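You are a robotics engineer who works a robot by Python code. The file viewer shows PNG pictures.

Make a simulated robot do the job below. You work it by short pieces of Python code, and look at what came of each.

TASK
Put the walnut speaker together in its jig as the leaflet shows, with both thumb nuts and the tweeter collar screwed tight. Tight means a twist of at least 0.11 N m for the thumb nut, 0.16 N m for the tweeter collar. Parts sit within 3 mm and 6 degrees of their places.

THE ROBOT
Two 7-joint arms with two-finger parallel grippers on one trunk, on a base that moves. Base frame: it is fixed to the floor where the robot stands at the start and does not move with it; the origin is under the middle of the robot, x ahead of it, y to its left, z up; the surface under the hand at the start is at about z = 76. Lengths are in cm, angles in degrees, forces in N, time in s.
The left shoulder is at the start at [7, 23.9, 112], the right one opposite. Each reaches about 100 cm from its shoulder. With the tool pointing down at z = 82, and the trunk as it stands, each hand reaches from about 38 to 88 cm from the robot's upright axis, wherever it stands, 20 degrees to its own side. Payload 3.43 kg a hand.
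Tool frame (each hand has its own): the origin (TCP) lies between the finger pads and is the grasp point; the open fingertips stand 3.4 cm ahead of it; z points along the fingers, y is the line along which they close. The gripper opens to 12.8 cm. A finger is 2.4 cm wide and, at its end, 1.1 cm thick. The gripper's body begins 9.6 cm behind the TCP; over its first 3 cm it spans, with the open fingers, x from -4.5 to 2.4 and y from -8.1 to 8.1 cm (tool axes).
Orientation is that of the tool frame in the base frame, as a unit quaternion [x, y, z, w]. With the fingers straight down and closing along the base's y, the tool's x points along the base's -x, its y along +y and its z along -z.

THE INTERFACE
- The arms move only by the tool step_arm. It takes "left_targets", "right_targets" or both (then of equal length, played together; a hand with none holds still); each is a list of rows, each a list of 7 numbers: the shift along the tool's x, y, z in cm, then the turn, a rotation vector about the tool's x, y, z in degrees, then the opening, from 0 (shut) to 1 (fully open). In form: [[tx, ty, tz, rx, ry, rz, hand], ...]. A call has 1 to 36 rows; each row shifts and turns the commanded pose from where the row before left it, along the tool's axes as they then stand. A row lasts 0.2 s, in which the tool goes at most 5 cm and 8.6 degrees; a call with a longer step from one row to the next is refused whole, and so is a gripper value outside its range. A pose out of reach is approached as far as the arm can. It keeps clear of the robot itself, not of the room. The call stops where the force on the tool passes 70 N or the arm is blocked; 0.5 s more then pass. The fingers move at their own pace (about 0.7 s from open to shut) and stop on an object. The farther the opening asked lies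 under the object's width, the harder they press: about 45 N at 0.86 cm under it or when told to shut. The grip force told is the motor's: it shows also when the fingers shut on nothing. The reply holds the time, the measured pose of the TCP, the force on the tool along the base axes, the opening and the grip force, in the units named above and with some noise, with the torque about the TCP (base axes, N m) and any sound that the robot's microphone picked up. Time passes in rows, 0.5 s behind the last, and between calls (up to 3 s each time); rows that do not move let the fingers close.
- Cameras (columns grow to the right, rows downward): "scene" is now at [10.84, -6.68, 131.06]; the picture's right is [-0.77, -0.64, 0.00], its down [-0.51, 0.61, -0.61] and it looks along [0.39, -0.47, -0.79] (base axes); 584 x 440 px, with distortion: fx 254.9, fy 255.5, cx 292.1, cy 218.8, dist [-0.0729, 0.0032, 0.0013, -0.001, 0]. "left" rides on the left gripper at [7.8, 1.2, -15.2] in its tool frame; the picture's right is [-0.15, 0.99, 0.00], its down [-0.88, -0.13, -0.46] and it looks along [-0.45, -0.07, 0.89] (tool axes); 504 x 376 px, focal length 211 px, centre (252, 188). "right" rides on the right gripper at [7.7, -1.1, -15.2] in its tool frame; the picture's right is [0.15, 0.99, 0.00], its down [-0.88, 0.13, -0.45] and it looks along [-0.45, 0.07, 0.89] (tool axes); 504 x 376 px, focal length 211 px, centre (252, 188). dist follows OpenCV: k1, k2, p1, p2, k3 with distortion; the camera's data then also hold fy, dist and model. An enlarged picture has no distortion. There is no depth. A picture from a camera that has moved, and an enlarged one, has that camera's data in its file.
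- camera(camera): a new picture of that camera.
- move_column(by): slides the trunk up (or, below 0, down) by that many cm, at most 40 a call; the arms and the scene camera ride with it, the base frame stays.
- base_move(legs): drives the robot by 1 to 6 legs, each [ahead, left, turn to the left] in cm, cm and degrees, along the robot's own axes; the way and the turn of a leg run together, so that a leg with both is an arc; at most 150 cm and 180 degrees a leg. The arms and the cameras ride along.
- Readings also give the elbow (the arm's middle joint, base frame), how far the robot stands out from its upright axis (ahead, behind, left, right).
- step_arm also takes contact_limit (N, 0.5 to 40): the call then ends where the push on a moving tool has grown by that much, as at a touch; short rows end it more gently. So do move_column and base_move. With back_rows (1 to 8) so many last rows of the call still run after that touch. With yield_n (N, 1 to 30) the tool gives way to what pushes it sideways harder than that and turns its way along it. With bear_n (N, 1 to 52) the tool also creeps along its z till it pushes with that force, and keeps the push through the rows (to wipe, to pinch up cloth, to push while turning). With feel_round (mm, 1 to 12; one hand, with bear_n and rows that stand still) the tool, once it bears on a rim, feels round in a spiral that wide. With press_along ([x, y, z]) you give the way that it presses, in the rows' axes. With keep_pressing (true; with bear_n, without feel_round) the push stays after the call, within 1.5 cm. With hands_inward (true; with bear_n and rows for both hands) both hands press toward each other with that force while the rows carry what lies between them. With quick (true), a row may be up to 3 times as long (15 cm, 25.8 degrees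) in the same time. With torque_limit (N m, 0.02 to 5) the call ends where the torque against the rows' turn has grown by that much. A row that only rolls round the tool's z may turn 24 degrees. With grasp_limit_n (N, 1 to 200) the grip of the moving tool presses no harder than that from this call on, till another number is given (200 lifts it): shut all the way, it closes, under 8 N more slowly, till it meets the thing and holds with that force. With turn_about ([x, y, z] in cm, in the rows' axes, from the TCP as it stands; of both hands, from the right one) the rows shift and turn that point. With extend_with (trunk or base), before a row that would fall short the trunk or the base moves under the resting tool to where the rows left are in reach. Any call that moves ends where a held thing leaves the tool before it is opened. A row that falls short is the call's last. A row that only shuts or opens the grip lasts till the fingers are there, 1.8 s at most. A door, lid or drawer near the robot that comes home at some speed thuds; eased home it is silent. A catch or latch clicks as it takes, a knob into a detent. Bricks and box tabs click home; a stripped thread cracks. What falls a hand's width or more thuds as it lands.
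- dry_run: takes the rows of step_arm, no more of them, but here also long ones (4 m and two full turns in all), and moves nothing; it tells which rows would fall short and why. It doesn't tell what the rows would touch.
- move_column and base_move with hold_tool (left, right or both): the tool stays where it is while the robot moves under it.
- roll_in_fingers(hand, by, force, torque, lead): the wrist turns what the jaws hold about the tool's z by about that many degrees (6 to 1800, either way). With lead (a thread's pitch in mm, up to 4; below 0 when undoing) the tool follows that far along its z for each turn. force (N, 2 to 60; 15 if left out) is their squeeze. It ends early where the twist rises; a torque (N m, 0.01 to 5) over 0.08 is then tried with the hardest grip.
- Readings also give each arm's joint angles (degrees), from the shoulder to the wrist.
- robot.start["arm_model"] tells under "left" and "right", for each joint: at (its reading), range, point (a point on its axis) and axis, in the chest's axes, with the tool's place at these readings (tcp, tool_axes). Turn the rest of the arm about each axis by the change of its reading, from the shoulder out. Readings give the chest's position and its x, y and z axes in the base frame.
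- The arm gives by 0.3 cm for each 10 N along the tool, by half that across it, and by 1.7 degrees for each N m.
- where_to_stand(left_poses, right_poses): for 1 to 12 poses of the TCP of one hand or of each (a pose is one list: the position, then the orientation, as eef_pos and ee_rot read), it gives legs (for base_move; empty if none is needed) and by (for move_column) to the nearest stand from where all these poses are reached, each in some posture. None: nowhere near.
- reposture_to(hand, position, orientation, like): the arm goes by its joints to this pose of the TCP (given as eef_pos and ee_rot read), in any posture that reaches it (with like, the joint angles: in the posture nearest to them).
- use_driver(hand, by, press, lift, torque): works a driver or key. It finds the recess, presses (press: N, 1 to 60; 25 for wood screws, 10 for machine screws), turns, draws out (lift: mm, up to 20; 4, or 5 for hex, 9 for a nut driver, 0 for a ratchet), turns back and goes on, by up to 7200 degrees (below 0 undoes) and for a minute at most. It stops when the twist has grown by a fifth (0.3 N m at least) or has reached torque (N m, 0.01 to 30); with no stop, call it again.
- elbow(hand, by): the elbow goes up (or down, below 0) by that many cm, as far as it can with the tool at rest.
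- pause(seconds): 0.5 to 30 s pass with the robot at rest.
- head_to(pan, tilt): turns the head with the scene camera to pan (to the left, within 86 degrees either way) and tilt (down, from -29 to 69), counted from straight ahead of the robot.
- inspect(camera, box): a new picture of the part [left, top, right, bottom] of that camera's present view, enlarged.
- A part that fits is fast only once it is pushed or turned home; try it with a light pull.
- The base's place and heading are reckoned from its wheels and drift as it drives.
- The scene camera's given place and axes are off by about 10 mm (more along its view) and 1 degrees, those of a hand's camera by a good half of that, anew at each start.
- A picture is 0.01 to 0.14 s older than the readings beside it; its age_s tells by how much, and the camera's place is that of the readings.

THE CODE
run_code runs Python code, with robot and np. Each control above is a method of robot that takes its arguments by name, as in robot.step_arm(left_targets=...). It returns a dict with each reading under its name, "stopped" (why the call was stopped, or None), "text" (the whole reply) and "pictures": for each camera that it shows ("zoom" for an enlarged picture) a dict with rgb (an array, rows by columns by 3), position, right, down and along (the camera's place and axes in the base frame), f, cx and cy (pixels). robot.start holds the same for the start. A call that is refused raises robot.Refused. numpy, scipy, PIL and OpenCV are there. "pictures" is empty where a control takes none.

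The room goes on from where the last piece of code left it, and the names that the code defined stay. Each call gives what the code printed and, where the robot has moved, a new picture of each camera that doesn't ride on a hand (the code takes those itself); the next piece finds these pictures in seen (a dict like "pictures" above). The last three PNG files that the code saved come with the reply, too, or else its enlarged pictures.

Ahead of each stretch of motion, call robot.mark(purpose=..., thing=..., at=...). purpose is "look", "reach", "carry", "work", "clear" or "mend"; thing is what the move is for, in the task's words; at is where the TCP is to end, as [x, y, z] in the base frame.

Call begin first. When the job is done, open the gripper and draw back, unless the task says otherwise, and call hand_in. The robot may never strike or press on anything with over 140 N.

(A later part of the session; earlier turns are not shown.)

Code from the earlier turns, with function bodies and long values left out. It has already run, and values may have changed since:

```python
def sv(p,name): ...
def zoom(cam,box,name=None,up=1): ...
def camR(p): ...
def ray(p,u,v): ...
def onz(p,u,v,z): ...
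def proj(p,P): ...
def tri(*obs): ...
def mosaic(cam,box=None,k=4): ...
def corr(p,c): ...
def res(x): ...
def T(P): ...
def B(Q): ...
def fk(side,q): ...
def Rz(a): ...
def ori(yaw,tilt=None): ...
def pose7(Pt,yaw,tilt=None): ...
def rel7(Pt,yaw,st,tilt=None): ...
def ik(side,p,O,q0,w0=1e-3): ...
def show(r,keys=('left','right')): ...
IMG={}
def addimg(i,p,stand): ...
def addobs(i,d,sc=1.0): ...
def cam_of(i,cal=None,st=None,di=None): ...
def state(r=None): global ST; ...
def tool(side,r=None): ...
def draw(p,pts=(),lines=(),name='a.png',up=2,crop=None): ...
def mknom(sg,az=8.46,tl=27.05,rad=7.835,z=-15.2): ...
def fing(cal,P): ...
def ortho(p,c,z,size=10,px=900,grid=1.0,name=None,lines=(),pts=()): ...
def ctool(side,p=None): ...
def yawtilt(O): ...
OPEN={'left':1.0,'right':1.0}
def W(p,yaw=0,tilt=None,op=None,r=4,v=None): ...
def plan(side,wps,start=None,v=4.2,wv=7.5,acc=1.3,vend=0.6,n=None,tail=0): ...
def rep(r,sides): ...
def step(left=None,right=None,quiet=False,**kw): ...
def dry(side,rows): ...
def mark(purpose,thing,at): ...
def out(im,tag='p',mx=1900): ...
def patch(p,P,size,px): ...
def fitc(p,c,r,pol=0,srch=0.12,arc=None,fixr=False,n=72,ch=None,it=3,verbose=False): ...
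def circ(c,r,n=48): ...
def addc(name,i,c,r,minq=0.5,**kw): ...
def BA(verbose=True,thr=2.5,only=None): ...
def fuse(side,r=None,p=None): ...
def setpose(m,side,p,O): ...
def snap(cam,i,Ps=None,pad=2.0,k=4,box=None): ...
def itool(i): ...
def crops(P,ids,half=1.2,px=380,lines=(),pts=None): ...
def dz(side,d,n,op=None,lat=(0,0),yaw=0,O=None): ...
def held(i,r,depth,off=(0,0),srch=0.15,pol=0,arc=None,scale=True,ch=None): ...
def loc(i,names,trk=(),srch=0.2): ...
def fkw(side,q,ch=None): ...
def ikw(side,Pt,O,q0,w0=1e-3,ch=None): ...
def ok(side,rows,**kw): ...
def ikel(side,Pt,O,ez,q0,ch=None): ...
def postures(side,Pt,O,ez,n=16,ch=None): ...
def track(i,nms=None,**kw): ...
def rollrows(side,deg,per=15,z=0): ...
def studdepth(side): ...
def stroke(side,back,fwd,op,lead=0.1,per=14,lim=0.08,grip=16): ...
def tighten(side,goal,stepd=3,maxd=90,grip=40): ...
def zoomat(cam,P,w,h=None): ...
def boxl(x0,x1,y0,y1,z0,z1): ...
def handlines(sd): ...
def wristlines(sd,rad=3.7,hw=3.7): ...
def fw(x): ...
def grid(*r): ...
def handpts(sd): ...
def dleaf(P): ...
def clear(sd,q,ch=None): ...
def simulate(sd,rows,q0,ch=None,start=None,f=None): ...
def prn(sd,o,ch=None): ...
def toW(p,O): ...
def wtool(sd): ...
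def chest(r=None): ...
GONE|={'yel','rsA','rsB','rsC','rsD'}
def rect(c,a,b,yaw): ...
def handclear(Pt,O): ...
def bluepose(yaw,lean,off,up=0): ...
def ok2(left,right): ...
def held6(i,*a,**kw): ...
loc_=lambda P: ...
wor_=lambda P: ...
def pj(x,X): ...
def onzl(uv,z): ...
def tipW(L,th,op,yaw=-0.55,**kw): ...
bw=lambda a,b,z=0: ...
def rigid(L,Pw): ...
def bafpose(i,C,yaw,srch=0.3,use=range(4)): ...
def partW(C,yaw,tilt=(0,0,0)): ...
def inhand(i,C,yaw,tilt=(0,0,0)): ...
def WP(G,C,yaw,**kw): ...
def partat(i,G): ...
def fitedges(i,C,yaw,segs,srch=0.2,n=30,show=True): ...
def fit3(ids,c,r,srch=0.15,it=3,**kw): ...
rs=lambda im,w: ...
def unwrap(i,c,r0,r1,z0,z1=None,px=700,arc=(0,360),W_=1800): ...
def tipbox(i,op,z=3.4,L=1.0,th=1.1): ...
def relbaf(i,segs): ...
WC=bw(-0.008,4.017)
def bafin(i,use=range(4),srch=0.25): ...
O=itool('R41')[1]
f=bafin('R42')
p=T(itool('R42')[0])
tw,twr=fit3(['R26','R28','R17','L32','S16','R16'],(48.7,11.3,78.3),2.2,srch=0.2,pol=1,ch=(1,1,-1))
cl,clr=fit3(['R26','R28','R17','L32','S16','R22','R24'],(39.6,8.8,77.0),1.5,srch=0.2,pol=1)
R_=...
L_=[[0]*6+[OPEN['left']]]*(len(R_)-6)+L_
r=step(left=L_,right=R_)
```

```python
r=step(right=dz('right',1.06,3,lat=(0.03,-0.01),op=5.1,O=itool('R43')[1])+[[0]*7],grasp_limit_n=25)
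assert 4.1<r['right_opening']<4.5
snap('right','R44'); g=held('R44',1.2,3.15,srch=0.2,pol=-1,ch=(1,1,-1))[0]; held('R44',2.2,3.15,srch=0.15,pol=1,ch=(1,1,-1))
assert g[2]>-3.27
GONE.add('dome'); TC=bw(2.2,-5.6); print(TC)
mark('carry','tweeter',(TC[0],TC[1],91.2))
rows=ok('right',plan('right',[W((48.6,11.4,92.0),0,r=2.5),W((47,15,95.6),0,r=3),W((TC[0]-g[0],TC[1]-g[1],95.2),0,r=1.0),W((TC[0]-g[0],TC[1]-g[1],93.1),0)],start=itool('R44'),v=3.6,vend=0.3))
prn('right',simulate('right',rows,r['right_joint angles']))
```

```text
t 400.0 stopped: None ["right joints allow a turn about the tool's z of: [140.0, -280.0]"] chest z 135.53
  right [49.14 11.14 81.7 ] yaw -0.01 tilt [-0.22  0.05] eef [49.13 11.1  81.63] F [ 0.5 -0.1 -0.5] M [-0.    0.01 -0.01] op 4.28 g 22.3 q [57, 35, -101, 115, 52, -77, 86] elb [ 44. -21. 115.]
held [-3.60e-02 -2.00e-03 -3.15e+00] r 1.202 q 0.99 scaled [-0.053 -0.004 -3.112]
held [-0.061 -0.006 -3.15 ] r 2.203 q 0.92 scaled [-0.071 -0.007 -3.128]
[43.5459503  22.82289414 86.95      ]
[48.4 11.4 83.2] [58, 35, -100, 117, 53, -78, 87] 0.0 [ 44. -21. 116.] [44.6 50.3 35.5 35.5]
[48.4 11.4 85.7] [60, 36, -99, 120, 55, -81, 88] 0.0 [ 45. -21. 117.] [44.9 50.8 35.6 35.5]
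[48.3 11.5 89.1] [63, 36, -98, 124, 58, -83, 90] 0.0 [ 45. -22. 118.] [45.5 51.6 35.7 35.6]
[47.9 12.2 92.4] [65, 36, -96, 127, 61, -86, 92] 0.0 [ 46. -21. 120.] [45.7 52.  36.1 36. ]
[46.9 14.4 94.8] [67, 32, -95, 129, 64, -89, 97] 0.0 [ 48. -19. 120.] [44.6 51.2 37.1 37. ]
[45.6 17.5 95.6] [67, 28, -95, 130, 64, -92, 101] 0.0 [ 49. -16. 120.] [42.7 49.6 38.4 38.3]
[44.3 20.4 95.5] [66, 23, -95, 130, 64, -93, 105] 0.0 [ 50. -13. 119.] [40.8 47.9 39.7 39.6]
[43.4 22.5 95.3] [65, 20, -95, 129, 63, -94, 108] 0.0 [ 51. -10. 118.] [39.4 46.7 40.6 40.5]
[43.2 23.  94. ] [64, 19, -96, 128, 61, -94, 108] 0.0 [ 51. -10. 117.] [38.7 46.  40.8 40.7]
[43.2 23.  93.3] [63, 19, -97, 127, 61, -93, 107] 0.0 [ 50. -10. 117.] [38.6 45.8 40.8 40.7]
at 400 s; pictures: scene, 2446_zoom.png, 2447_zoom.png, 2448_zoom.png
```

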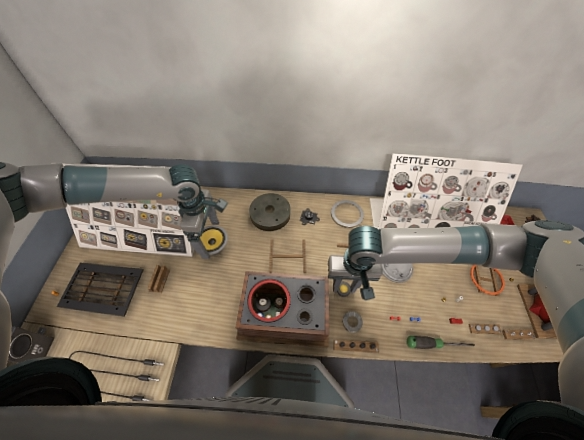

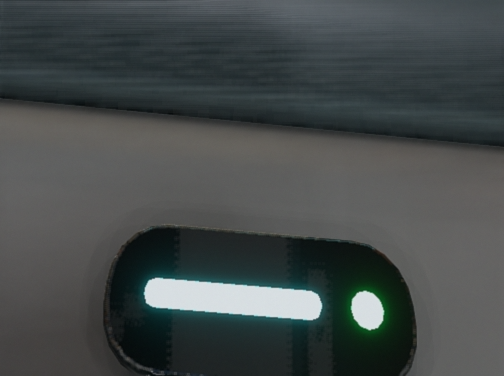

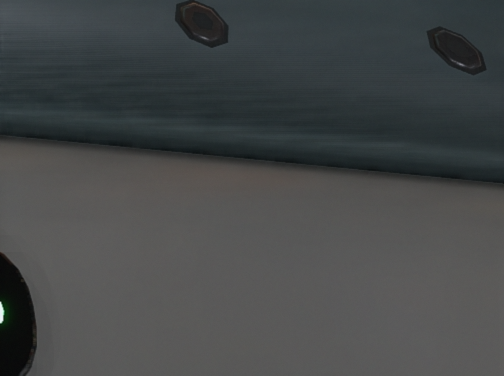

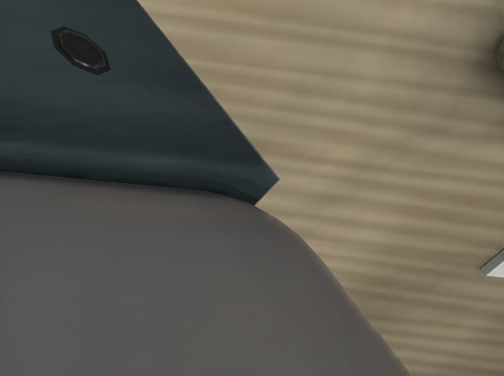

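```python
r=step(right=rows)
snap('right','R45'); f=bafin('R45'); p=T(itool('R45')[0]); g=held('R45',1.2,3.12,srch=0.1,pol=-1,ch=(1,1,-1))[0]; g_=held('R45',2.2,3.12,srch=0.1,pol=1,ch=(1,1,-1))[0]
print('tweeter top - hole centre',(p+g-f(2.2,-5.6,0)).round(3),yawtilt(itool('R45')[1])); out(IMG['R45'])
```

```text
t 402.4 stopped: None ["right joints allow a turn about the tool's z of: [80.0, -310.0]"] chest z 135.53
  right [43.76 22.92 93.12] yaw -0.09 tilt [0.34 0.18] eef [43.71 22.85 93.  ] F [ 0.2  0.6 -0.3] M [0.02 0.02 0.03] op 4.28 g 22.5 q [63, 19, -97, 127, 60, -93, 107] elb [ 51. -10. 117.]
R45 baffle [41.41  28.552 86.954] yaw -0.44 3 res 0.0
held [-0.029  0.029 -3.12 ] r 1.18 q 0.99 scaled [ 0.112  0.048 -3.438]
held [-0.083  0.032 -3.12 ] r 2.203 q 0.83 scaled [-0.092  0.03  -3.099]
tweeter top - hole centre [-0.032  0.053  2.669] (np.float64(0.1728705835989367), array([ 0.39878384,  0.15462633, -0.        ]))
at 402 s; pictures: scene, p0153.png
```

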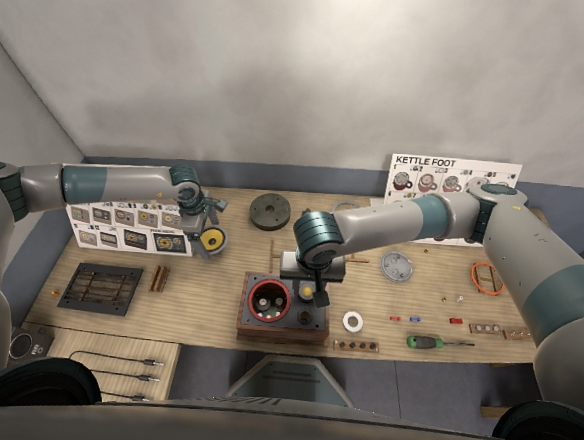

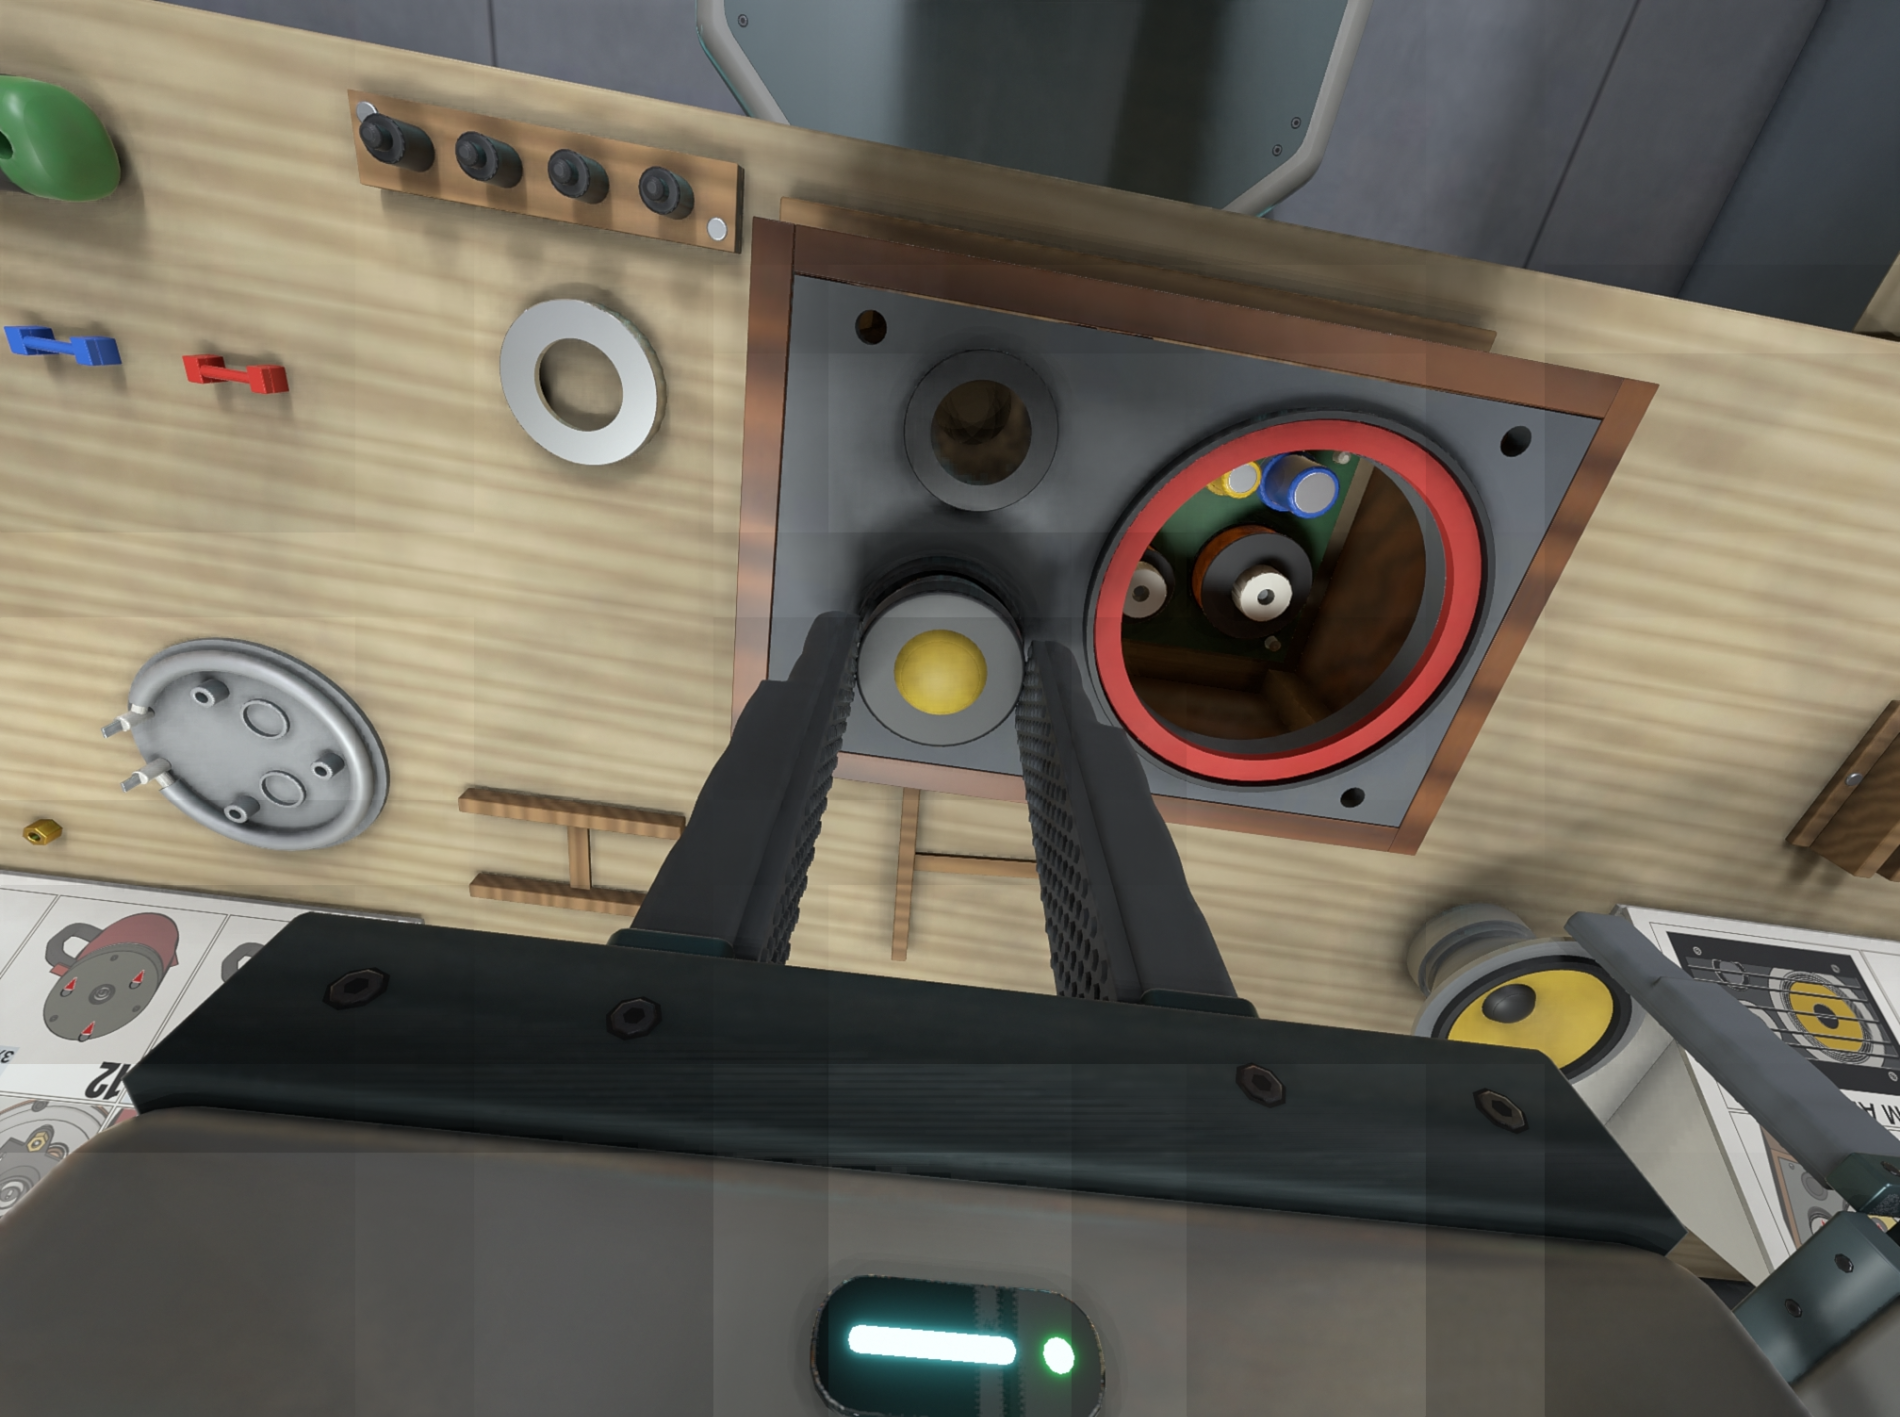

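```python
O=itool('R45')[1]
r=step(right=dz('right',0.15,3,lat=(0.14,-0.04),op=0,O=O))
snap('right','R46'); f=bafin('R46'); p=T(itool('R46')[0]); g=held('R46',2.2,3.12,srch=0.1,pol=1,ch=(1,1,-1),scale=False)[0]
print('tweeter top - hole centre',(p+g-f(2.2,-5.6,0)).round(3),yawtilt(itool('R46')[1])); out(crops(TC+[0,0,1.5],['R46'],half=4,px=800,pts=[]))
```

```text
t 403.3 stopped: None ["right joints allow a turn about the tool's z of: [80.0, -310.0]"] chest z 135.52
  right [43.96 22.84 92.92] yaw -0.02 tilt [0.33 0.11] eef [43.83 22.79 92.92] F [-0.1 -0.2  0. ] M [-0.03 -0.04  0.  ] op 4.28 g 21.4 q [63, 19, -97, 127, 60, -92, 107] elb [ 50. -11. 117.]
R46 baffle [41.393 28.482 86.902] yaw -0.38 3 res 0.03
held [-0.082  0.028 -3.12 ] r 2.202 q 0.82 scaled [-0.082  0.028 -3.12 ]
tweeter top - hole centre [-0.057  0.03   2.899] (np.float64(0.2075570784205128), array([ 0.31232113,  0.13898809, -0.        ]))
at 403 s; pictures: scene, p0154.png
```

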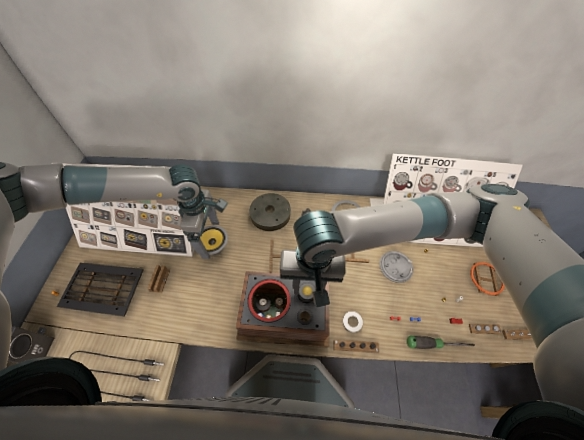

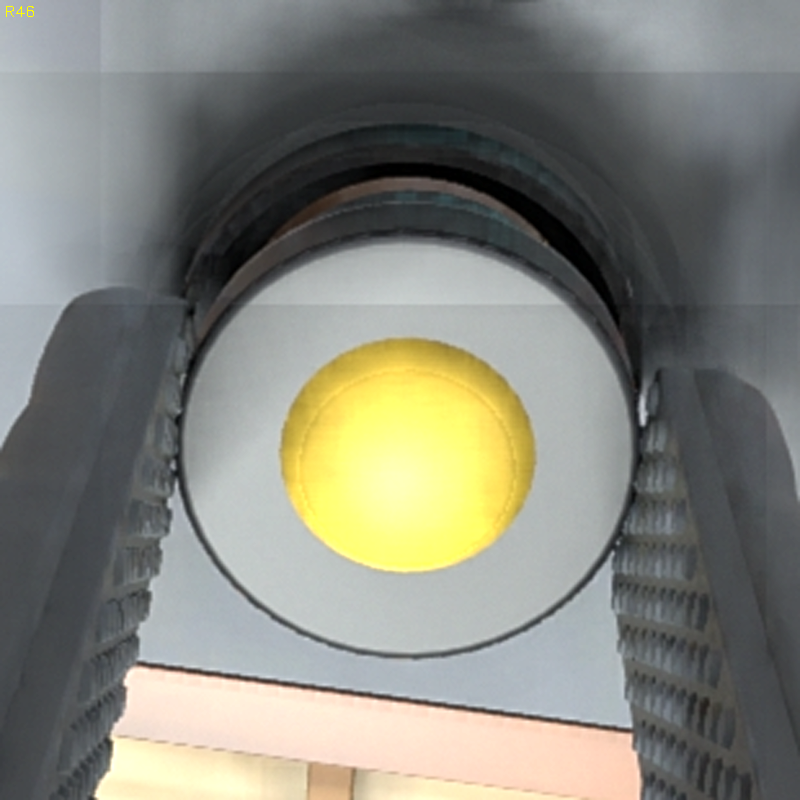

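```python
O=itool('R46')[1]
r=step(right=dz('right',0.1,1,lat=(0.05,-0.04),op=0,O=O)+dz('right',0.3,2,op=0,O=O)+dz('right',1.75,7,op=0,O=O),contact_limit=3.5)
snap('right','R47'); f=bafin('R47'); p=T(itool('R47')[0]); g=held('R47',2.2,3.12,srch=0.1,pol=1,ch=(1,1,-1),scale=False)[0]
print('tweeter top - hole centre',(p+g-f(2.2,-5.6,0)).round(3),yawtilt(itool('R47')[1])); out(crops(TC+[0,0,1.0],['R47'],half=4,px=800,pts=[]))
```

```text
t 405.9 stopped: stopped in row 10 (right hand): the force on the tool changed by as much as was asked; the commanded pose now lies on the row's line, as far along as the tool got ["right joints allow a turn about the tool's z of: [80.0, -310.0]", "stopped in row 10 (right hand): the force on the tool changed by as much as was asked; the commanded pose now lies on the row's line, as far along as the tool got"] chest z 135.52
  right [44.03 22.85 91.24] yaw -0.09 tilt [0.43 0.16] eef [43.86 22.67 91.32] F [ 0.1 -0.3 -0.3] M [-0.   -0.02 -0.03] op 4.28 g 22.2 q [62, 20, -98, 125, 58, -91, 106] elb [ 50. -11. 115.]
R47 baffle [41.412 28.486 86.955] yaw -0.51 3 res 0.0
held [-0.085  0.033 -3.12 ] r 2.203 q 0.71 scaled [-0.085  0.033 -3.12 ]
tweeter top - hole centre [-0.014 -0.015  1.203] (np.float64(0.09484549383174036), array([ 0.3623792 ,  0.16512986, -0.        ]))
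at 406 s; pictures: scene, p0155.png
```

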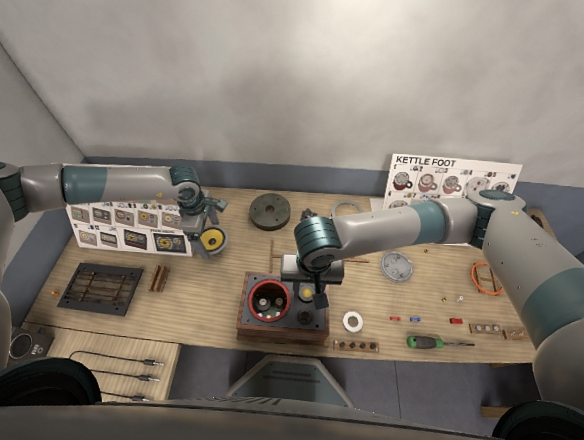

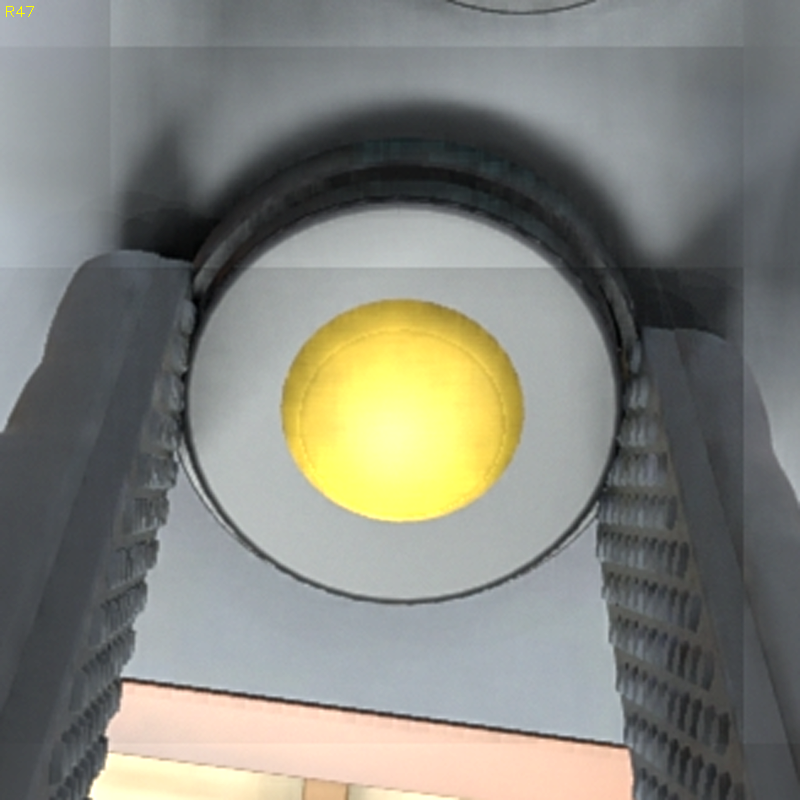

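```python
mark('work','tweeter',(TC[0],TC[1],91.15))
O=itool('R47')[1]
r=step(right=[[0,0,0,0,0,0,4.8/12.8]]*2)
snap('right','R48'); f=bafin('R48'); p=T(itool('R48')[0]); g=held('R48',2.2,3.5,srch=0.1,pol=0,scale=False)[0]; g=held('R48',1.2,3.5,srch=0.15,pol=-1,ch=(1,1,-1),scale=False)[0]
print('tweeter top - hole centre',(p+g-f(2.2,-5.6,0)).round(3)); out(crops(TC+[0,0,1.0],['R47','R48'],half=4,px=800,pts=[]))
```

```text
t 406.7 stopped: None ["right joints allow a turn about the tool's z of: [80.0, -310.0]"] chest z 135.52
  right [43.98 22.82 91.34] yaw -0.03 tilt [0.31 0.13] eef [43.85 22.74 91.34] F [-1.4  0.   0.3] M [ 0.02 -0.01 -0.04] op 4.77 g 0.0 q [62, 20, -98, 125, 58, -92, 106] elb [ 50. -10. 116.]
R48 baffle [41.385 28.43  86.988] yaw -0.40 3 res 0.02
held [-0.084 -0.031 -3.5  ] r 2.234 q 1.0 scaled [-0.084 -0.031 -3.5  ]
held [-0.055 -0.052 -3.5  ] r 1.181 q 1.0 scaled [-0.055 -0.052 -3.5  ]
tweeter top - hole centre [ 0.007 -0.03   0.852]
at 407 s; pictures: scene, p0156.png
```

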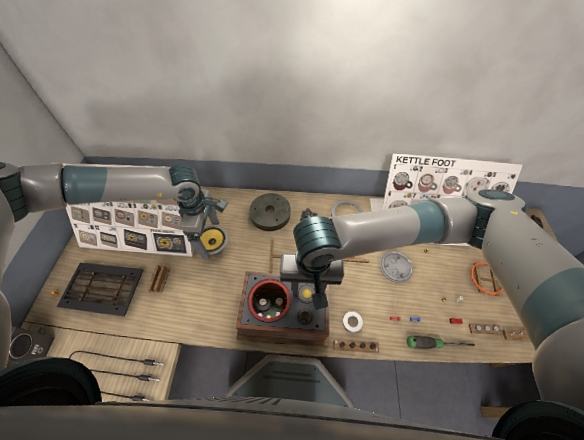

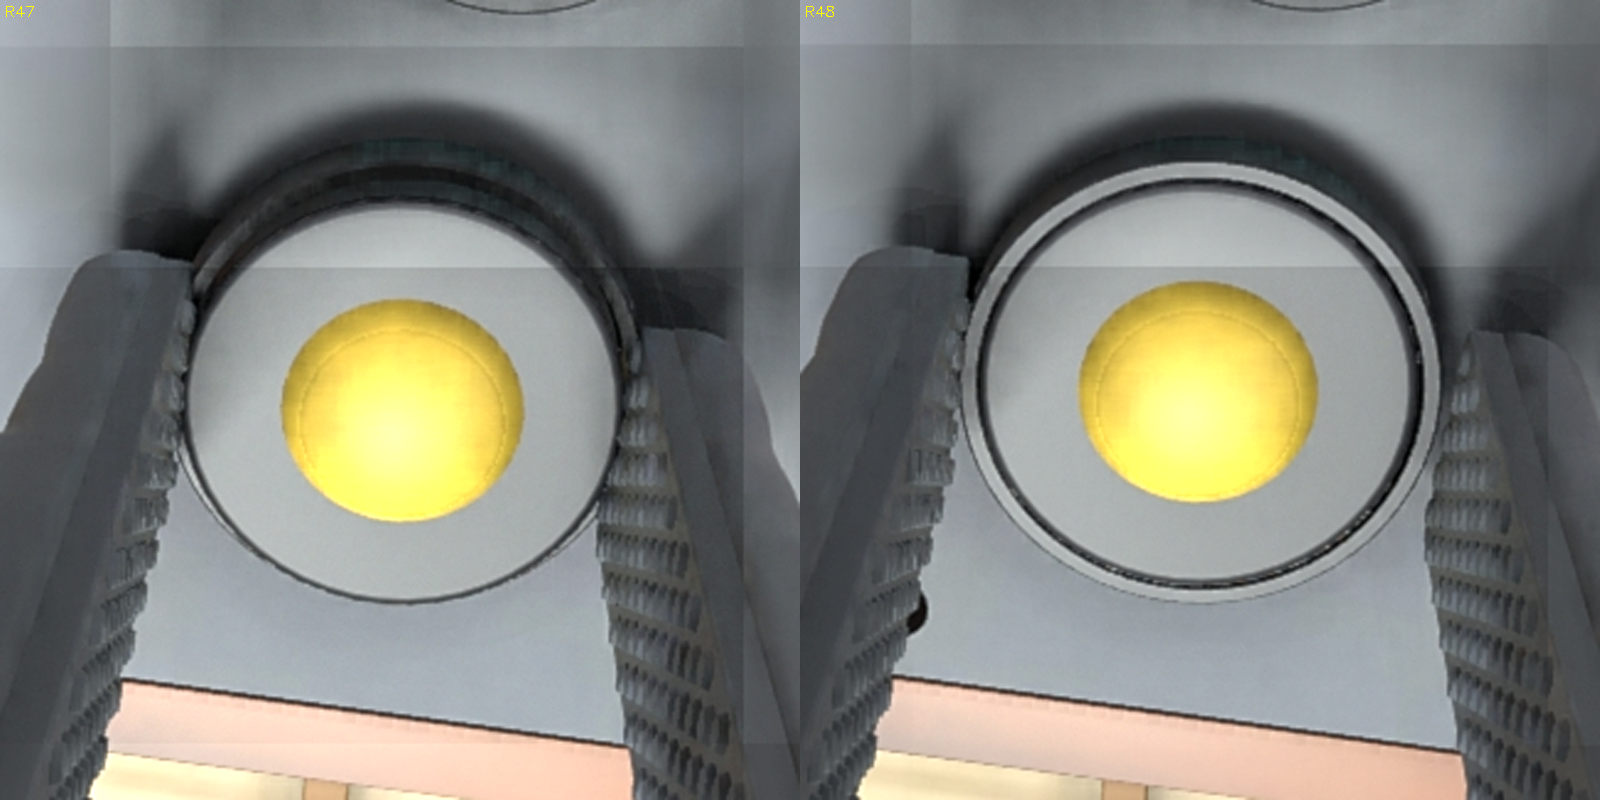

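```python
O=itool('R48')[1]
r=step(right=dz('right',-0.05,1,op=2.85,lat=(-0.04,-0.04),O=O)+dz('right',0.6,5,op=2.85,O=O),contact_limit=6.5)
snap('right','R49'); f=bafin('R49'); print(T(itool('R49')[0])-f(2.2,-5.6,0)); out(crops(TC+[0,0,1.0],['R49'],half=4,px=600,pts=[]))
print([l for l in r['text'].split('\n') if 'allow' in l])
```

```text
t 407.7 stopped: stopped in row 1 (right hand): the force on the tool changed by as much as was asked; the commanded pose now lies on the row's line, as far along as the tool got ["right joints allow a turn about the tool's z of: [80.0, -310.0]", "stopped in row 1 (right hand): the force on the tool changed by as much as was asked; the commanded pose now lies on the row's line, as far along as the tool got"] chest z 135.52
  right [43.83 22.69 91.31] yaw 0.03 tilt [ 0.18 -0.38] eef [43.87 22.67 91.3 ] F [-0.2  0.1  0.6] M [0.01 0.01 0.03] op 2.9 g 0.0 q [62, 20, -98, 126, 58, -92, 106] elb [ 50. -10. 116.]
R49 baffle [41.378 28.403 86.884] yaw -0.40 3 res 0.04
[-3.08857764e-04 -5.06889707e-02  4.41877435e+00]
["right joints allow a turn about the tool's z of: [80.0, -310.0]"]
at 408 s; pictures: scene, p0157.png
```

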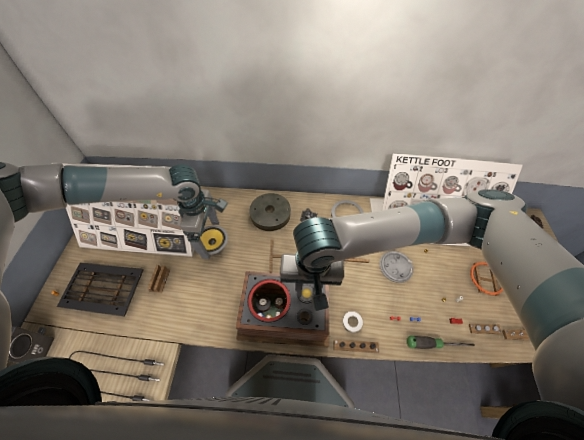

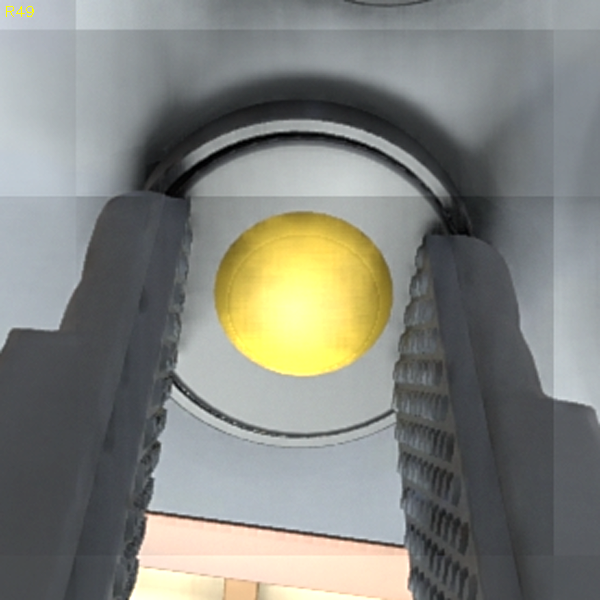

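```python
O=itool('R49')[1]
r=step(right=dz('right',0.55,5,op=2.9,O=O),contact_limit=6.5)
snap('right','R50'); f=bafin('R50'); p=T(itool('R50')[0]); print(p-f(2.2,-5.6,0)); g=held('R50',1.2,3.5,srch=0.15,pol=-1,ch=(1,1,-1),scale=False)[0]; print((p+g-f(2.2,-5.6,0)).round(3)); out(crops(TC+[0,0,1.0],['R48','R50'],half=3.2,px=800,pts=[]))
```

```text
t 409.0 stopped: stopped in row 4 (right hand): the force on the tool changed by as much as was asked; the commanded pose now lies on the row's line, as far along as the tool got ["right joints allow a turn about the tool's z of: [80.0, -310.0]", "stopped in row 4 (right hand): the force on the tool changed by as much as was asked; the commanded pose now lies on the row's line, as far along as the tool got"] chest z 135.6
  right [43.88 22.95 91.29] yaw -0.01 tilt [ 0.16 -0.16] eef [43.92 22.7  91.28] F [-0.9 -0.  -0.6] M [-0.    0.01 -0.01] op 2.9 g 0.1 q [62, 19, -98, 126, 58, -92, 106] elb [ 50. -10. 115.]
R50 baffle [41.379 28.523 86.89 ] yaw -0.46 3 res 0.03
[ 0.05524967 -0.02326579  4.39683251]
held [-0.044  0.081 -3.5  ] r 1.172 q 1.0 scaled [-0.044  0.081 -3.5  ]
[0.011 0.057 0.897]
at 409 s; pictures: scene, p0158.png
```

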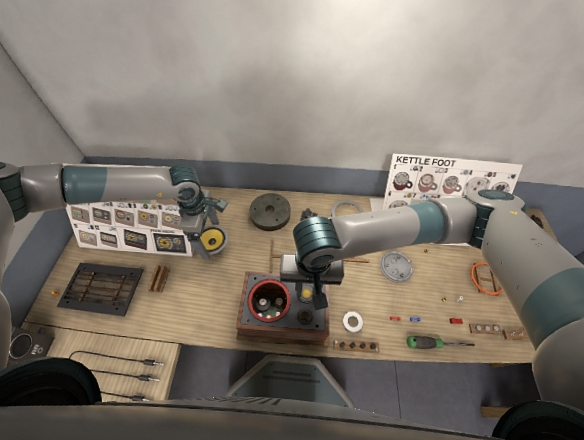

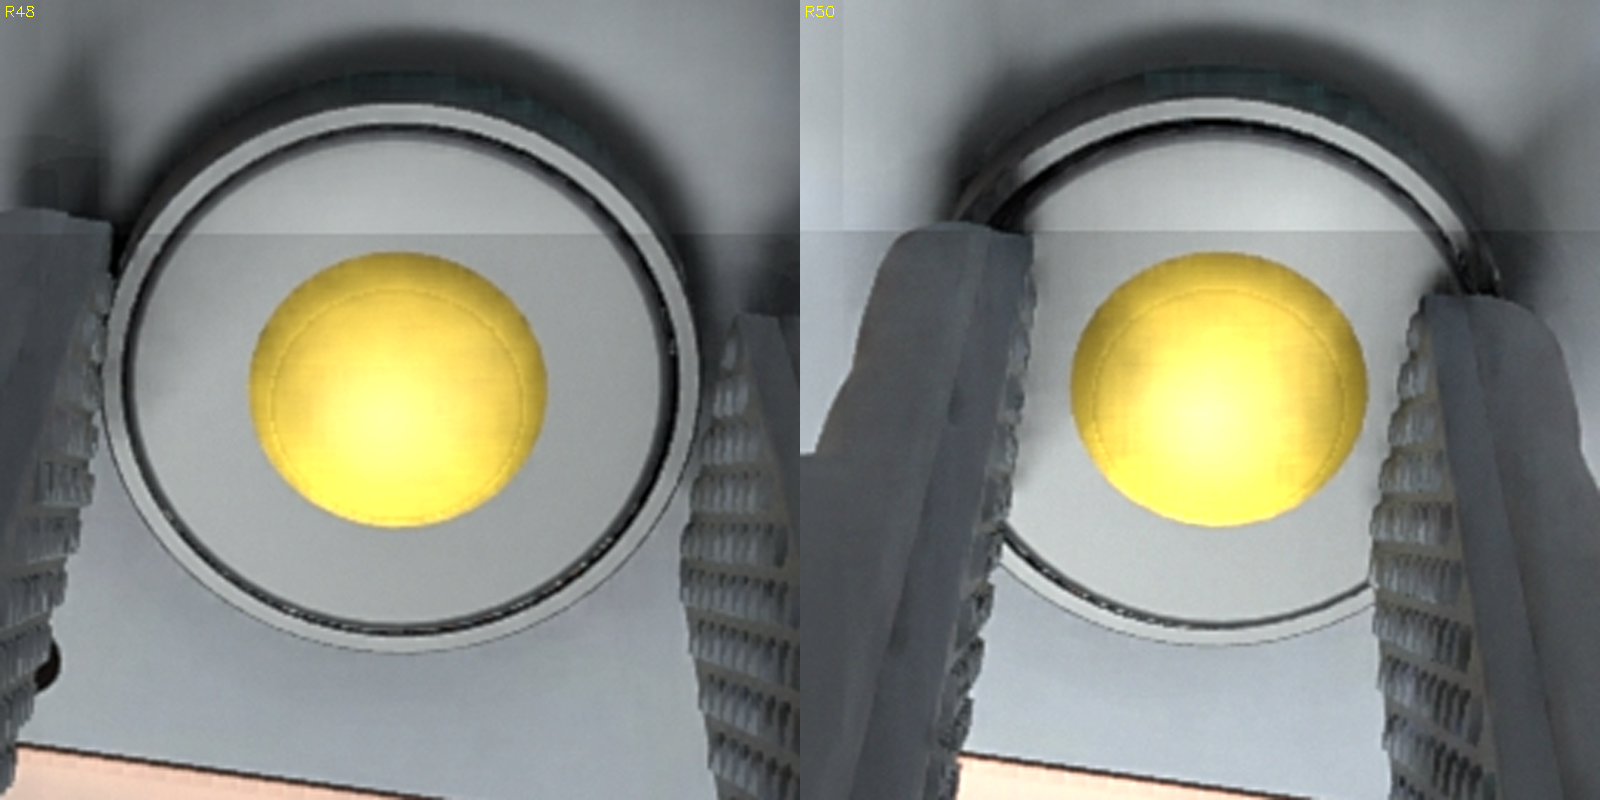

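```python
mark('reach','woofer',(61.3,54.0,84.55))
r=step(left=[[0]*7],grasp_limit_n=45)
snap('left','L43'); gw=held('L43',5.4,3.13,srch=0.2)[0]; gw2=held('L43',4.594,3.13,srch=0.2,pol=1)[0]; print(T(itool('L43')[0]),yawtilt(itool('L43')[1]))
tl=yawtilt(itool('L43')[1])[1]
L_=plan('left',[W((61.0,53.5,90),89.8,r=4,v=2.5),W((54,45.5,98.5),89.8,r=5),W((WC[0],WC[1]+0.3,98.3),89.8,r=2.5),W((WC[0]-gw2[0],WC[1]-gw2[1],92.6),89.8,tilt=tl)],start=itool('L43'),v=3.0,acc=0.8,vend=0.3)
R_=plan('right',[W((43.6,22.6,93.6),2,r=1.5),W((44,11,92.5),60,op=6.8,r=4),W((40,8.9,86),140,op=6.8,r=3),W((39.57,8.79,81.2),180,op=6.8)],start=itool('R50'))
print(len(L_),len(R_)); n_=max(len(L_),len(R_))
L_=[[0]*7]*(n_-len(L_))+L_
prn('left',simulate('left',L_,r['left_joint angles'])[::2]); prn('right',simulate('right',R_,r['right_joint angles'])[::2]); ok2(L_,R_)
```

```text
t 410.6 stopped: None ["left joints allow a turn about the tool's z of: [150.0, -210.0]"] chest z 135.62
  left [61.8  54.04 84.63] yaw 89.69 tilt [0.08 0.01] eef [61.7  54.01 84.56] F [-0.8  1.4  0.4] M [ 0.02 -0.    0.02] op 10.59 g 44.8 q [68, 49, -102, 102, -112, 66, -29] elb [ 44.  79. 124.]
held [-0.013 -0.067 -3.13 ] r 5.389 q 0.76 scaled [-0.011 -0.052 -3.167]
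held [-0.012 -0.054 -3.13 ] r 4.592 q 0.88 scaled [-0.012 -0.051 -3.138]
[61.34642286 54.13323478 84.5955779 ] (np.float64(89.87446713674103), array([-0.01286532,  0.02283375,  0.        ]))
18 28
[61.1 54.2 84.9] [68, 49, -102, 102, -112, 65, -29] 0.0 [ 44.  79. 123.] [ 4.  10.4 20.6 22.9]
[61.1 54.2 84.9] [68, 49, -102, 102, -112, 65, -29] 0.0 [ 44.  79. 123.] [ 4.  10.4 20.6 22.9]
[61.1 54.2 84.9] [68, 49, -102, 102, -112, 65, -29] 0.0 [ 44.  79. 123.] [ 4.  10.4 20.6 22.9]
[61.1 54.2 84.9] [68, 49, -102, 102, -112, 65, -29] 0.0 [ 44.  79. 123.] [ 4.  10.4 20.6 22.9]
[61.1 54.2 84.9] [68, 49, -102, 102, -112, 65, -29] 0.0 [ 44.  79. 123.] [ 4.  10.4 20.6 22.9]
[61.  54.1 86. ] [69, 49, -102, 103, -112, 67, -29] 0.0 [ 44.  79. 124.] [ 4.1 11.  20.7 23. ]
[60.4 53.2 89.9] [72, 50, -101, 108, -110, 70, -26] 0.0 [ 44.  80. 126.] [ 5.8 14.  21.4 23.6]
[57.8 50.3 93.8] [75, 50, -100, 116, -109, 75, -19] 0.0 [ 44.  80. 127.] [ 9.7 19.3 23.9 26.2]
[54.8 46.9 97.1] [77, 48, -99, 124, -109, 79, -11] 0.0 [ 46.  79. 128.] [14.7 24.1 26.9 29.2]
[51.1 43.  98.6] [77, 44, -99, 130, -109, 83, 0] 0.0 [ 48.  76. 127.] [20.2 26.6 30.7 32.9]
[47.1 39.  98.6] [75, 38, -99, 135, -111, 86, 10] 0.0 [ 50.  73. 126.] [25.5 25.8 34.7 36.9]
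[43.1 35.  98.6] [73, 30, -99, 138, -113, 89, 21] 0.0 [ 52.  67. 124.] [30.8 23.8 38.6 40.9]
[41.1 32.8 95.9] [70, 26, -102, 137, -118, 90, 24] 0.0 [ 52.  65. 121.] [32.7 22.1 40.6 42.9]
[41.1 32.7 93.4] [67, 26, -104, 135, -121, 89, 23] 0.0 [ 52.  65. 119.] [32.1 21.4 40.6 42.9]
[43.3 22.8 93. ] [63, 20, -97, 127, 60, -93, 105] 0.0 [ 50. -10. 117.] [38.6 45.8 40.7 40.7]
[43.4 20.7 93.7] [66, 22, -99, 129, 61, -91, 95] 0.0 [ 50. -12. 118.] [40.8 47.6 40.2 40.6]
[43.5 17.8 93.4] [68, 26, -102, 131, 61, -88, 80] 0.0 [ 50. -15. 120.] [43.6 49.7 39.9 40.5]
[43.6 14.9 93.2] [70, 30, -105, 133, 60, -84, 64] 0.0 [ 49. -18. 122.] [46.6 51.9 38.7 40.4]
[43.4 12.5 92.5] [72, 34, -109, 134, 59, -81, 48] 0.0 [ 48. -20. 123.] [49.5 53.8 38.2 40.6]
[42.9 11.3 91.6] [74, 35, -113, 134, 57, -78, 34] 0.0 [ 48. -21. 124.] [50.7 54.8 38.4 41. ]
[42.4 10.6 90.7] [75, 35, -117, 134, 55, -75, 21] 0.0 [ 48. -21. 125.] [50.9 55.4 39.1 41.5]
[41.8 10.1 89.7] [76, 34, -121, 134, 53, -73, 9] 0.0 [ 49. -21. 125.] [50.9 55.8 39.6 42.2]
[41.1  9.7 88.5] [77, 33, -125, 134, 51, -70, -3] 0.0 [ 49. -20. 126.] [50.3 56.2 40.3 42.9]
[40.5  9.4 87.3] [78, 32, -129, 133, 49, -67, -15] 0.0 [ 50. -19. 126.] [50.  56.4 39.5 43.5]
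[40.   9.1 86.1] [79, 30, -133, 133, 46, -64, -26] 0.0 [ 51. -18. 126.] [50.  56.5 38.7 44. ]
[39.6  8.9 84.3] [80, 27, -138, 131, 43, -61, -37] 0.0 [ 51. -17. 127.] [50.3 56.4 38.4 44.4]
[39.4  8.9 82.7] [81, 24, -142, 129, 41, -57, -47] 0.0 [ 52. -15. 127.] [49.7 56.1 38.6 44.5]
[39.3  8.9 81.7] [81, 22, -145, 128, 39, -55, -53] 0.0 [ 53. -14. 127.] [49.5 55.9 38.6 44.6]
at 411 s; pictures: scene, 2643_zoom.png, 2644_zoom.png, 2645_zoom.png
```

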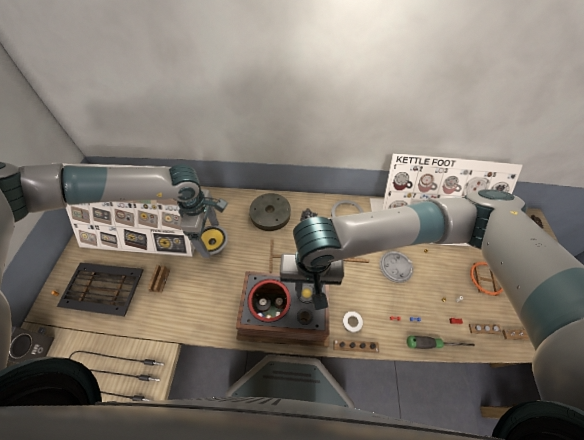

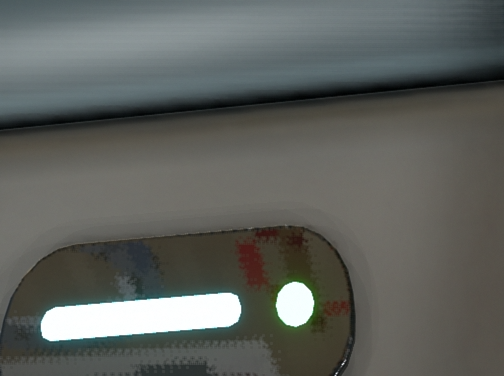

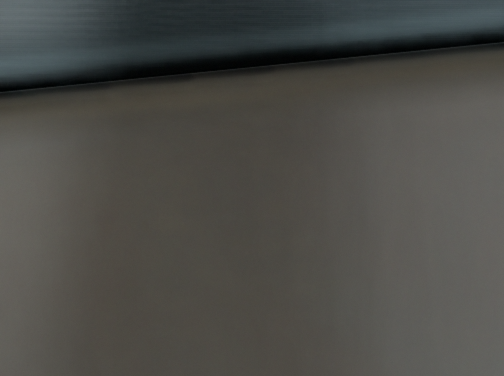

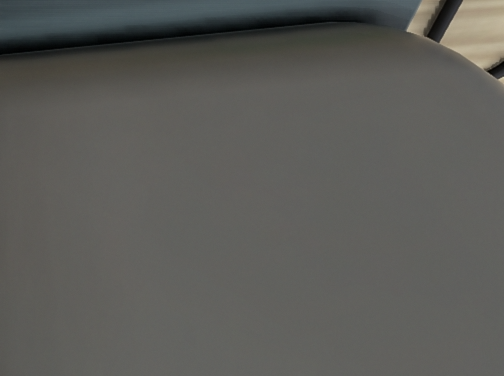

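```python
mark('carry','woofer',(WC[0],WC[1],91.0))
r=step(left=L_,right=R_)
snap('left','L44'); snap('right','R51')
f=bafin('L44'); p=T(itool('L44')[0]); g=held('L44',4.594,3.14,srch=0.15,pol=1)[0]; held('L44',5.4,3.14,srch=0.1); print('woofer top - ring top centre',(p+g-f(0,4,0.6)).round(3),yawtilt(itool('L44')[1]))
held('R51',1.59,4.1,srch=0.3,pol=1)
out(IMG['L44']); out(IMG['R51'])
```

```text
t 417.5 stopped: None ["left joints allow a turn about the tool's z of: [220.0, -170.0]", "right joints allow a turn about the tool's z of: [320.0, -120.0]"] chest z 135.7
  left [41.74 32.11 92.48] yaw 89.68 tilt [-0.08  0.07] eef [41.71 32.28 92.63] F [-0.8 -0.6 -5.1] M [-0.02 -0.01 -0.01] op 10.59 g 44.9 q [66, 26, -104, 134, -122, 88, 23] elb [ 52.  64. 119.]
  right [39.91  8.6  81.23] yaw 179.65 tilt [-0.01  0.33] eef [39.81  8.58 81.24] F [-0.5 -0.2  0.5] M [ 0.02 -0.01 -0.02] op 6.79 g 0.0 q [68, 33, -127, 127, 42, -67, -71] elb [ 47. -21. 120.]
L44 baffle [41.343 28.427 86.841] yaw -0.34 3 res 0.06
held [-0.014 -0.06  -3.14 ] r 4.592 q 0.92 scaled [-0.013 -0.057 -3.149]
held [-0.016 -0.071 -3.14 ] r 5.396 q 0.75 scaled [-0.015 -0.066 -3.153]
woofer top - ring top centre [ 0.009 -0.237  1.964] (np.float64(89.86733130948264), array([-0.1513438 ,  0.06434594,  0.        ]))
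held [-0.049  0.232 -4.1  ] r 1.59 q 1.0 scaled [-0.048  0.232 -4.096]
at 417 s; pictures: scene, p0159.png, p0160.png
```

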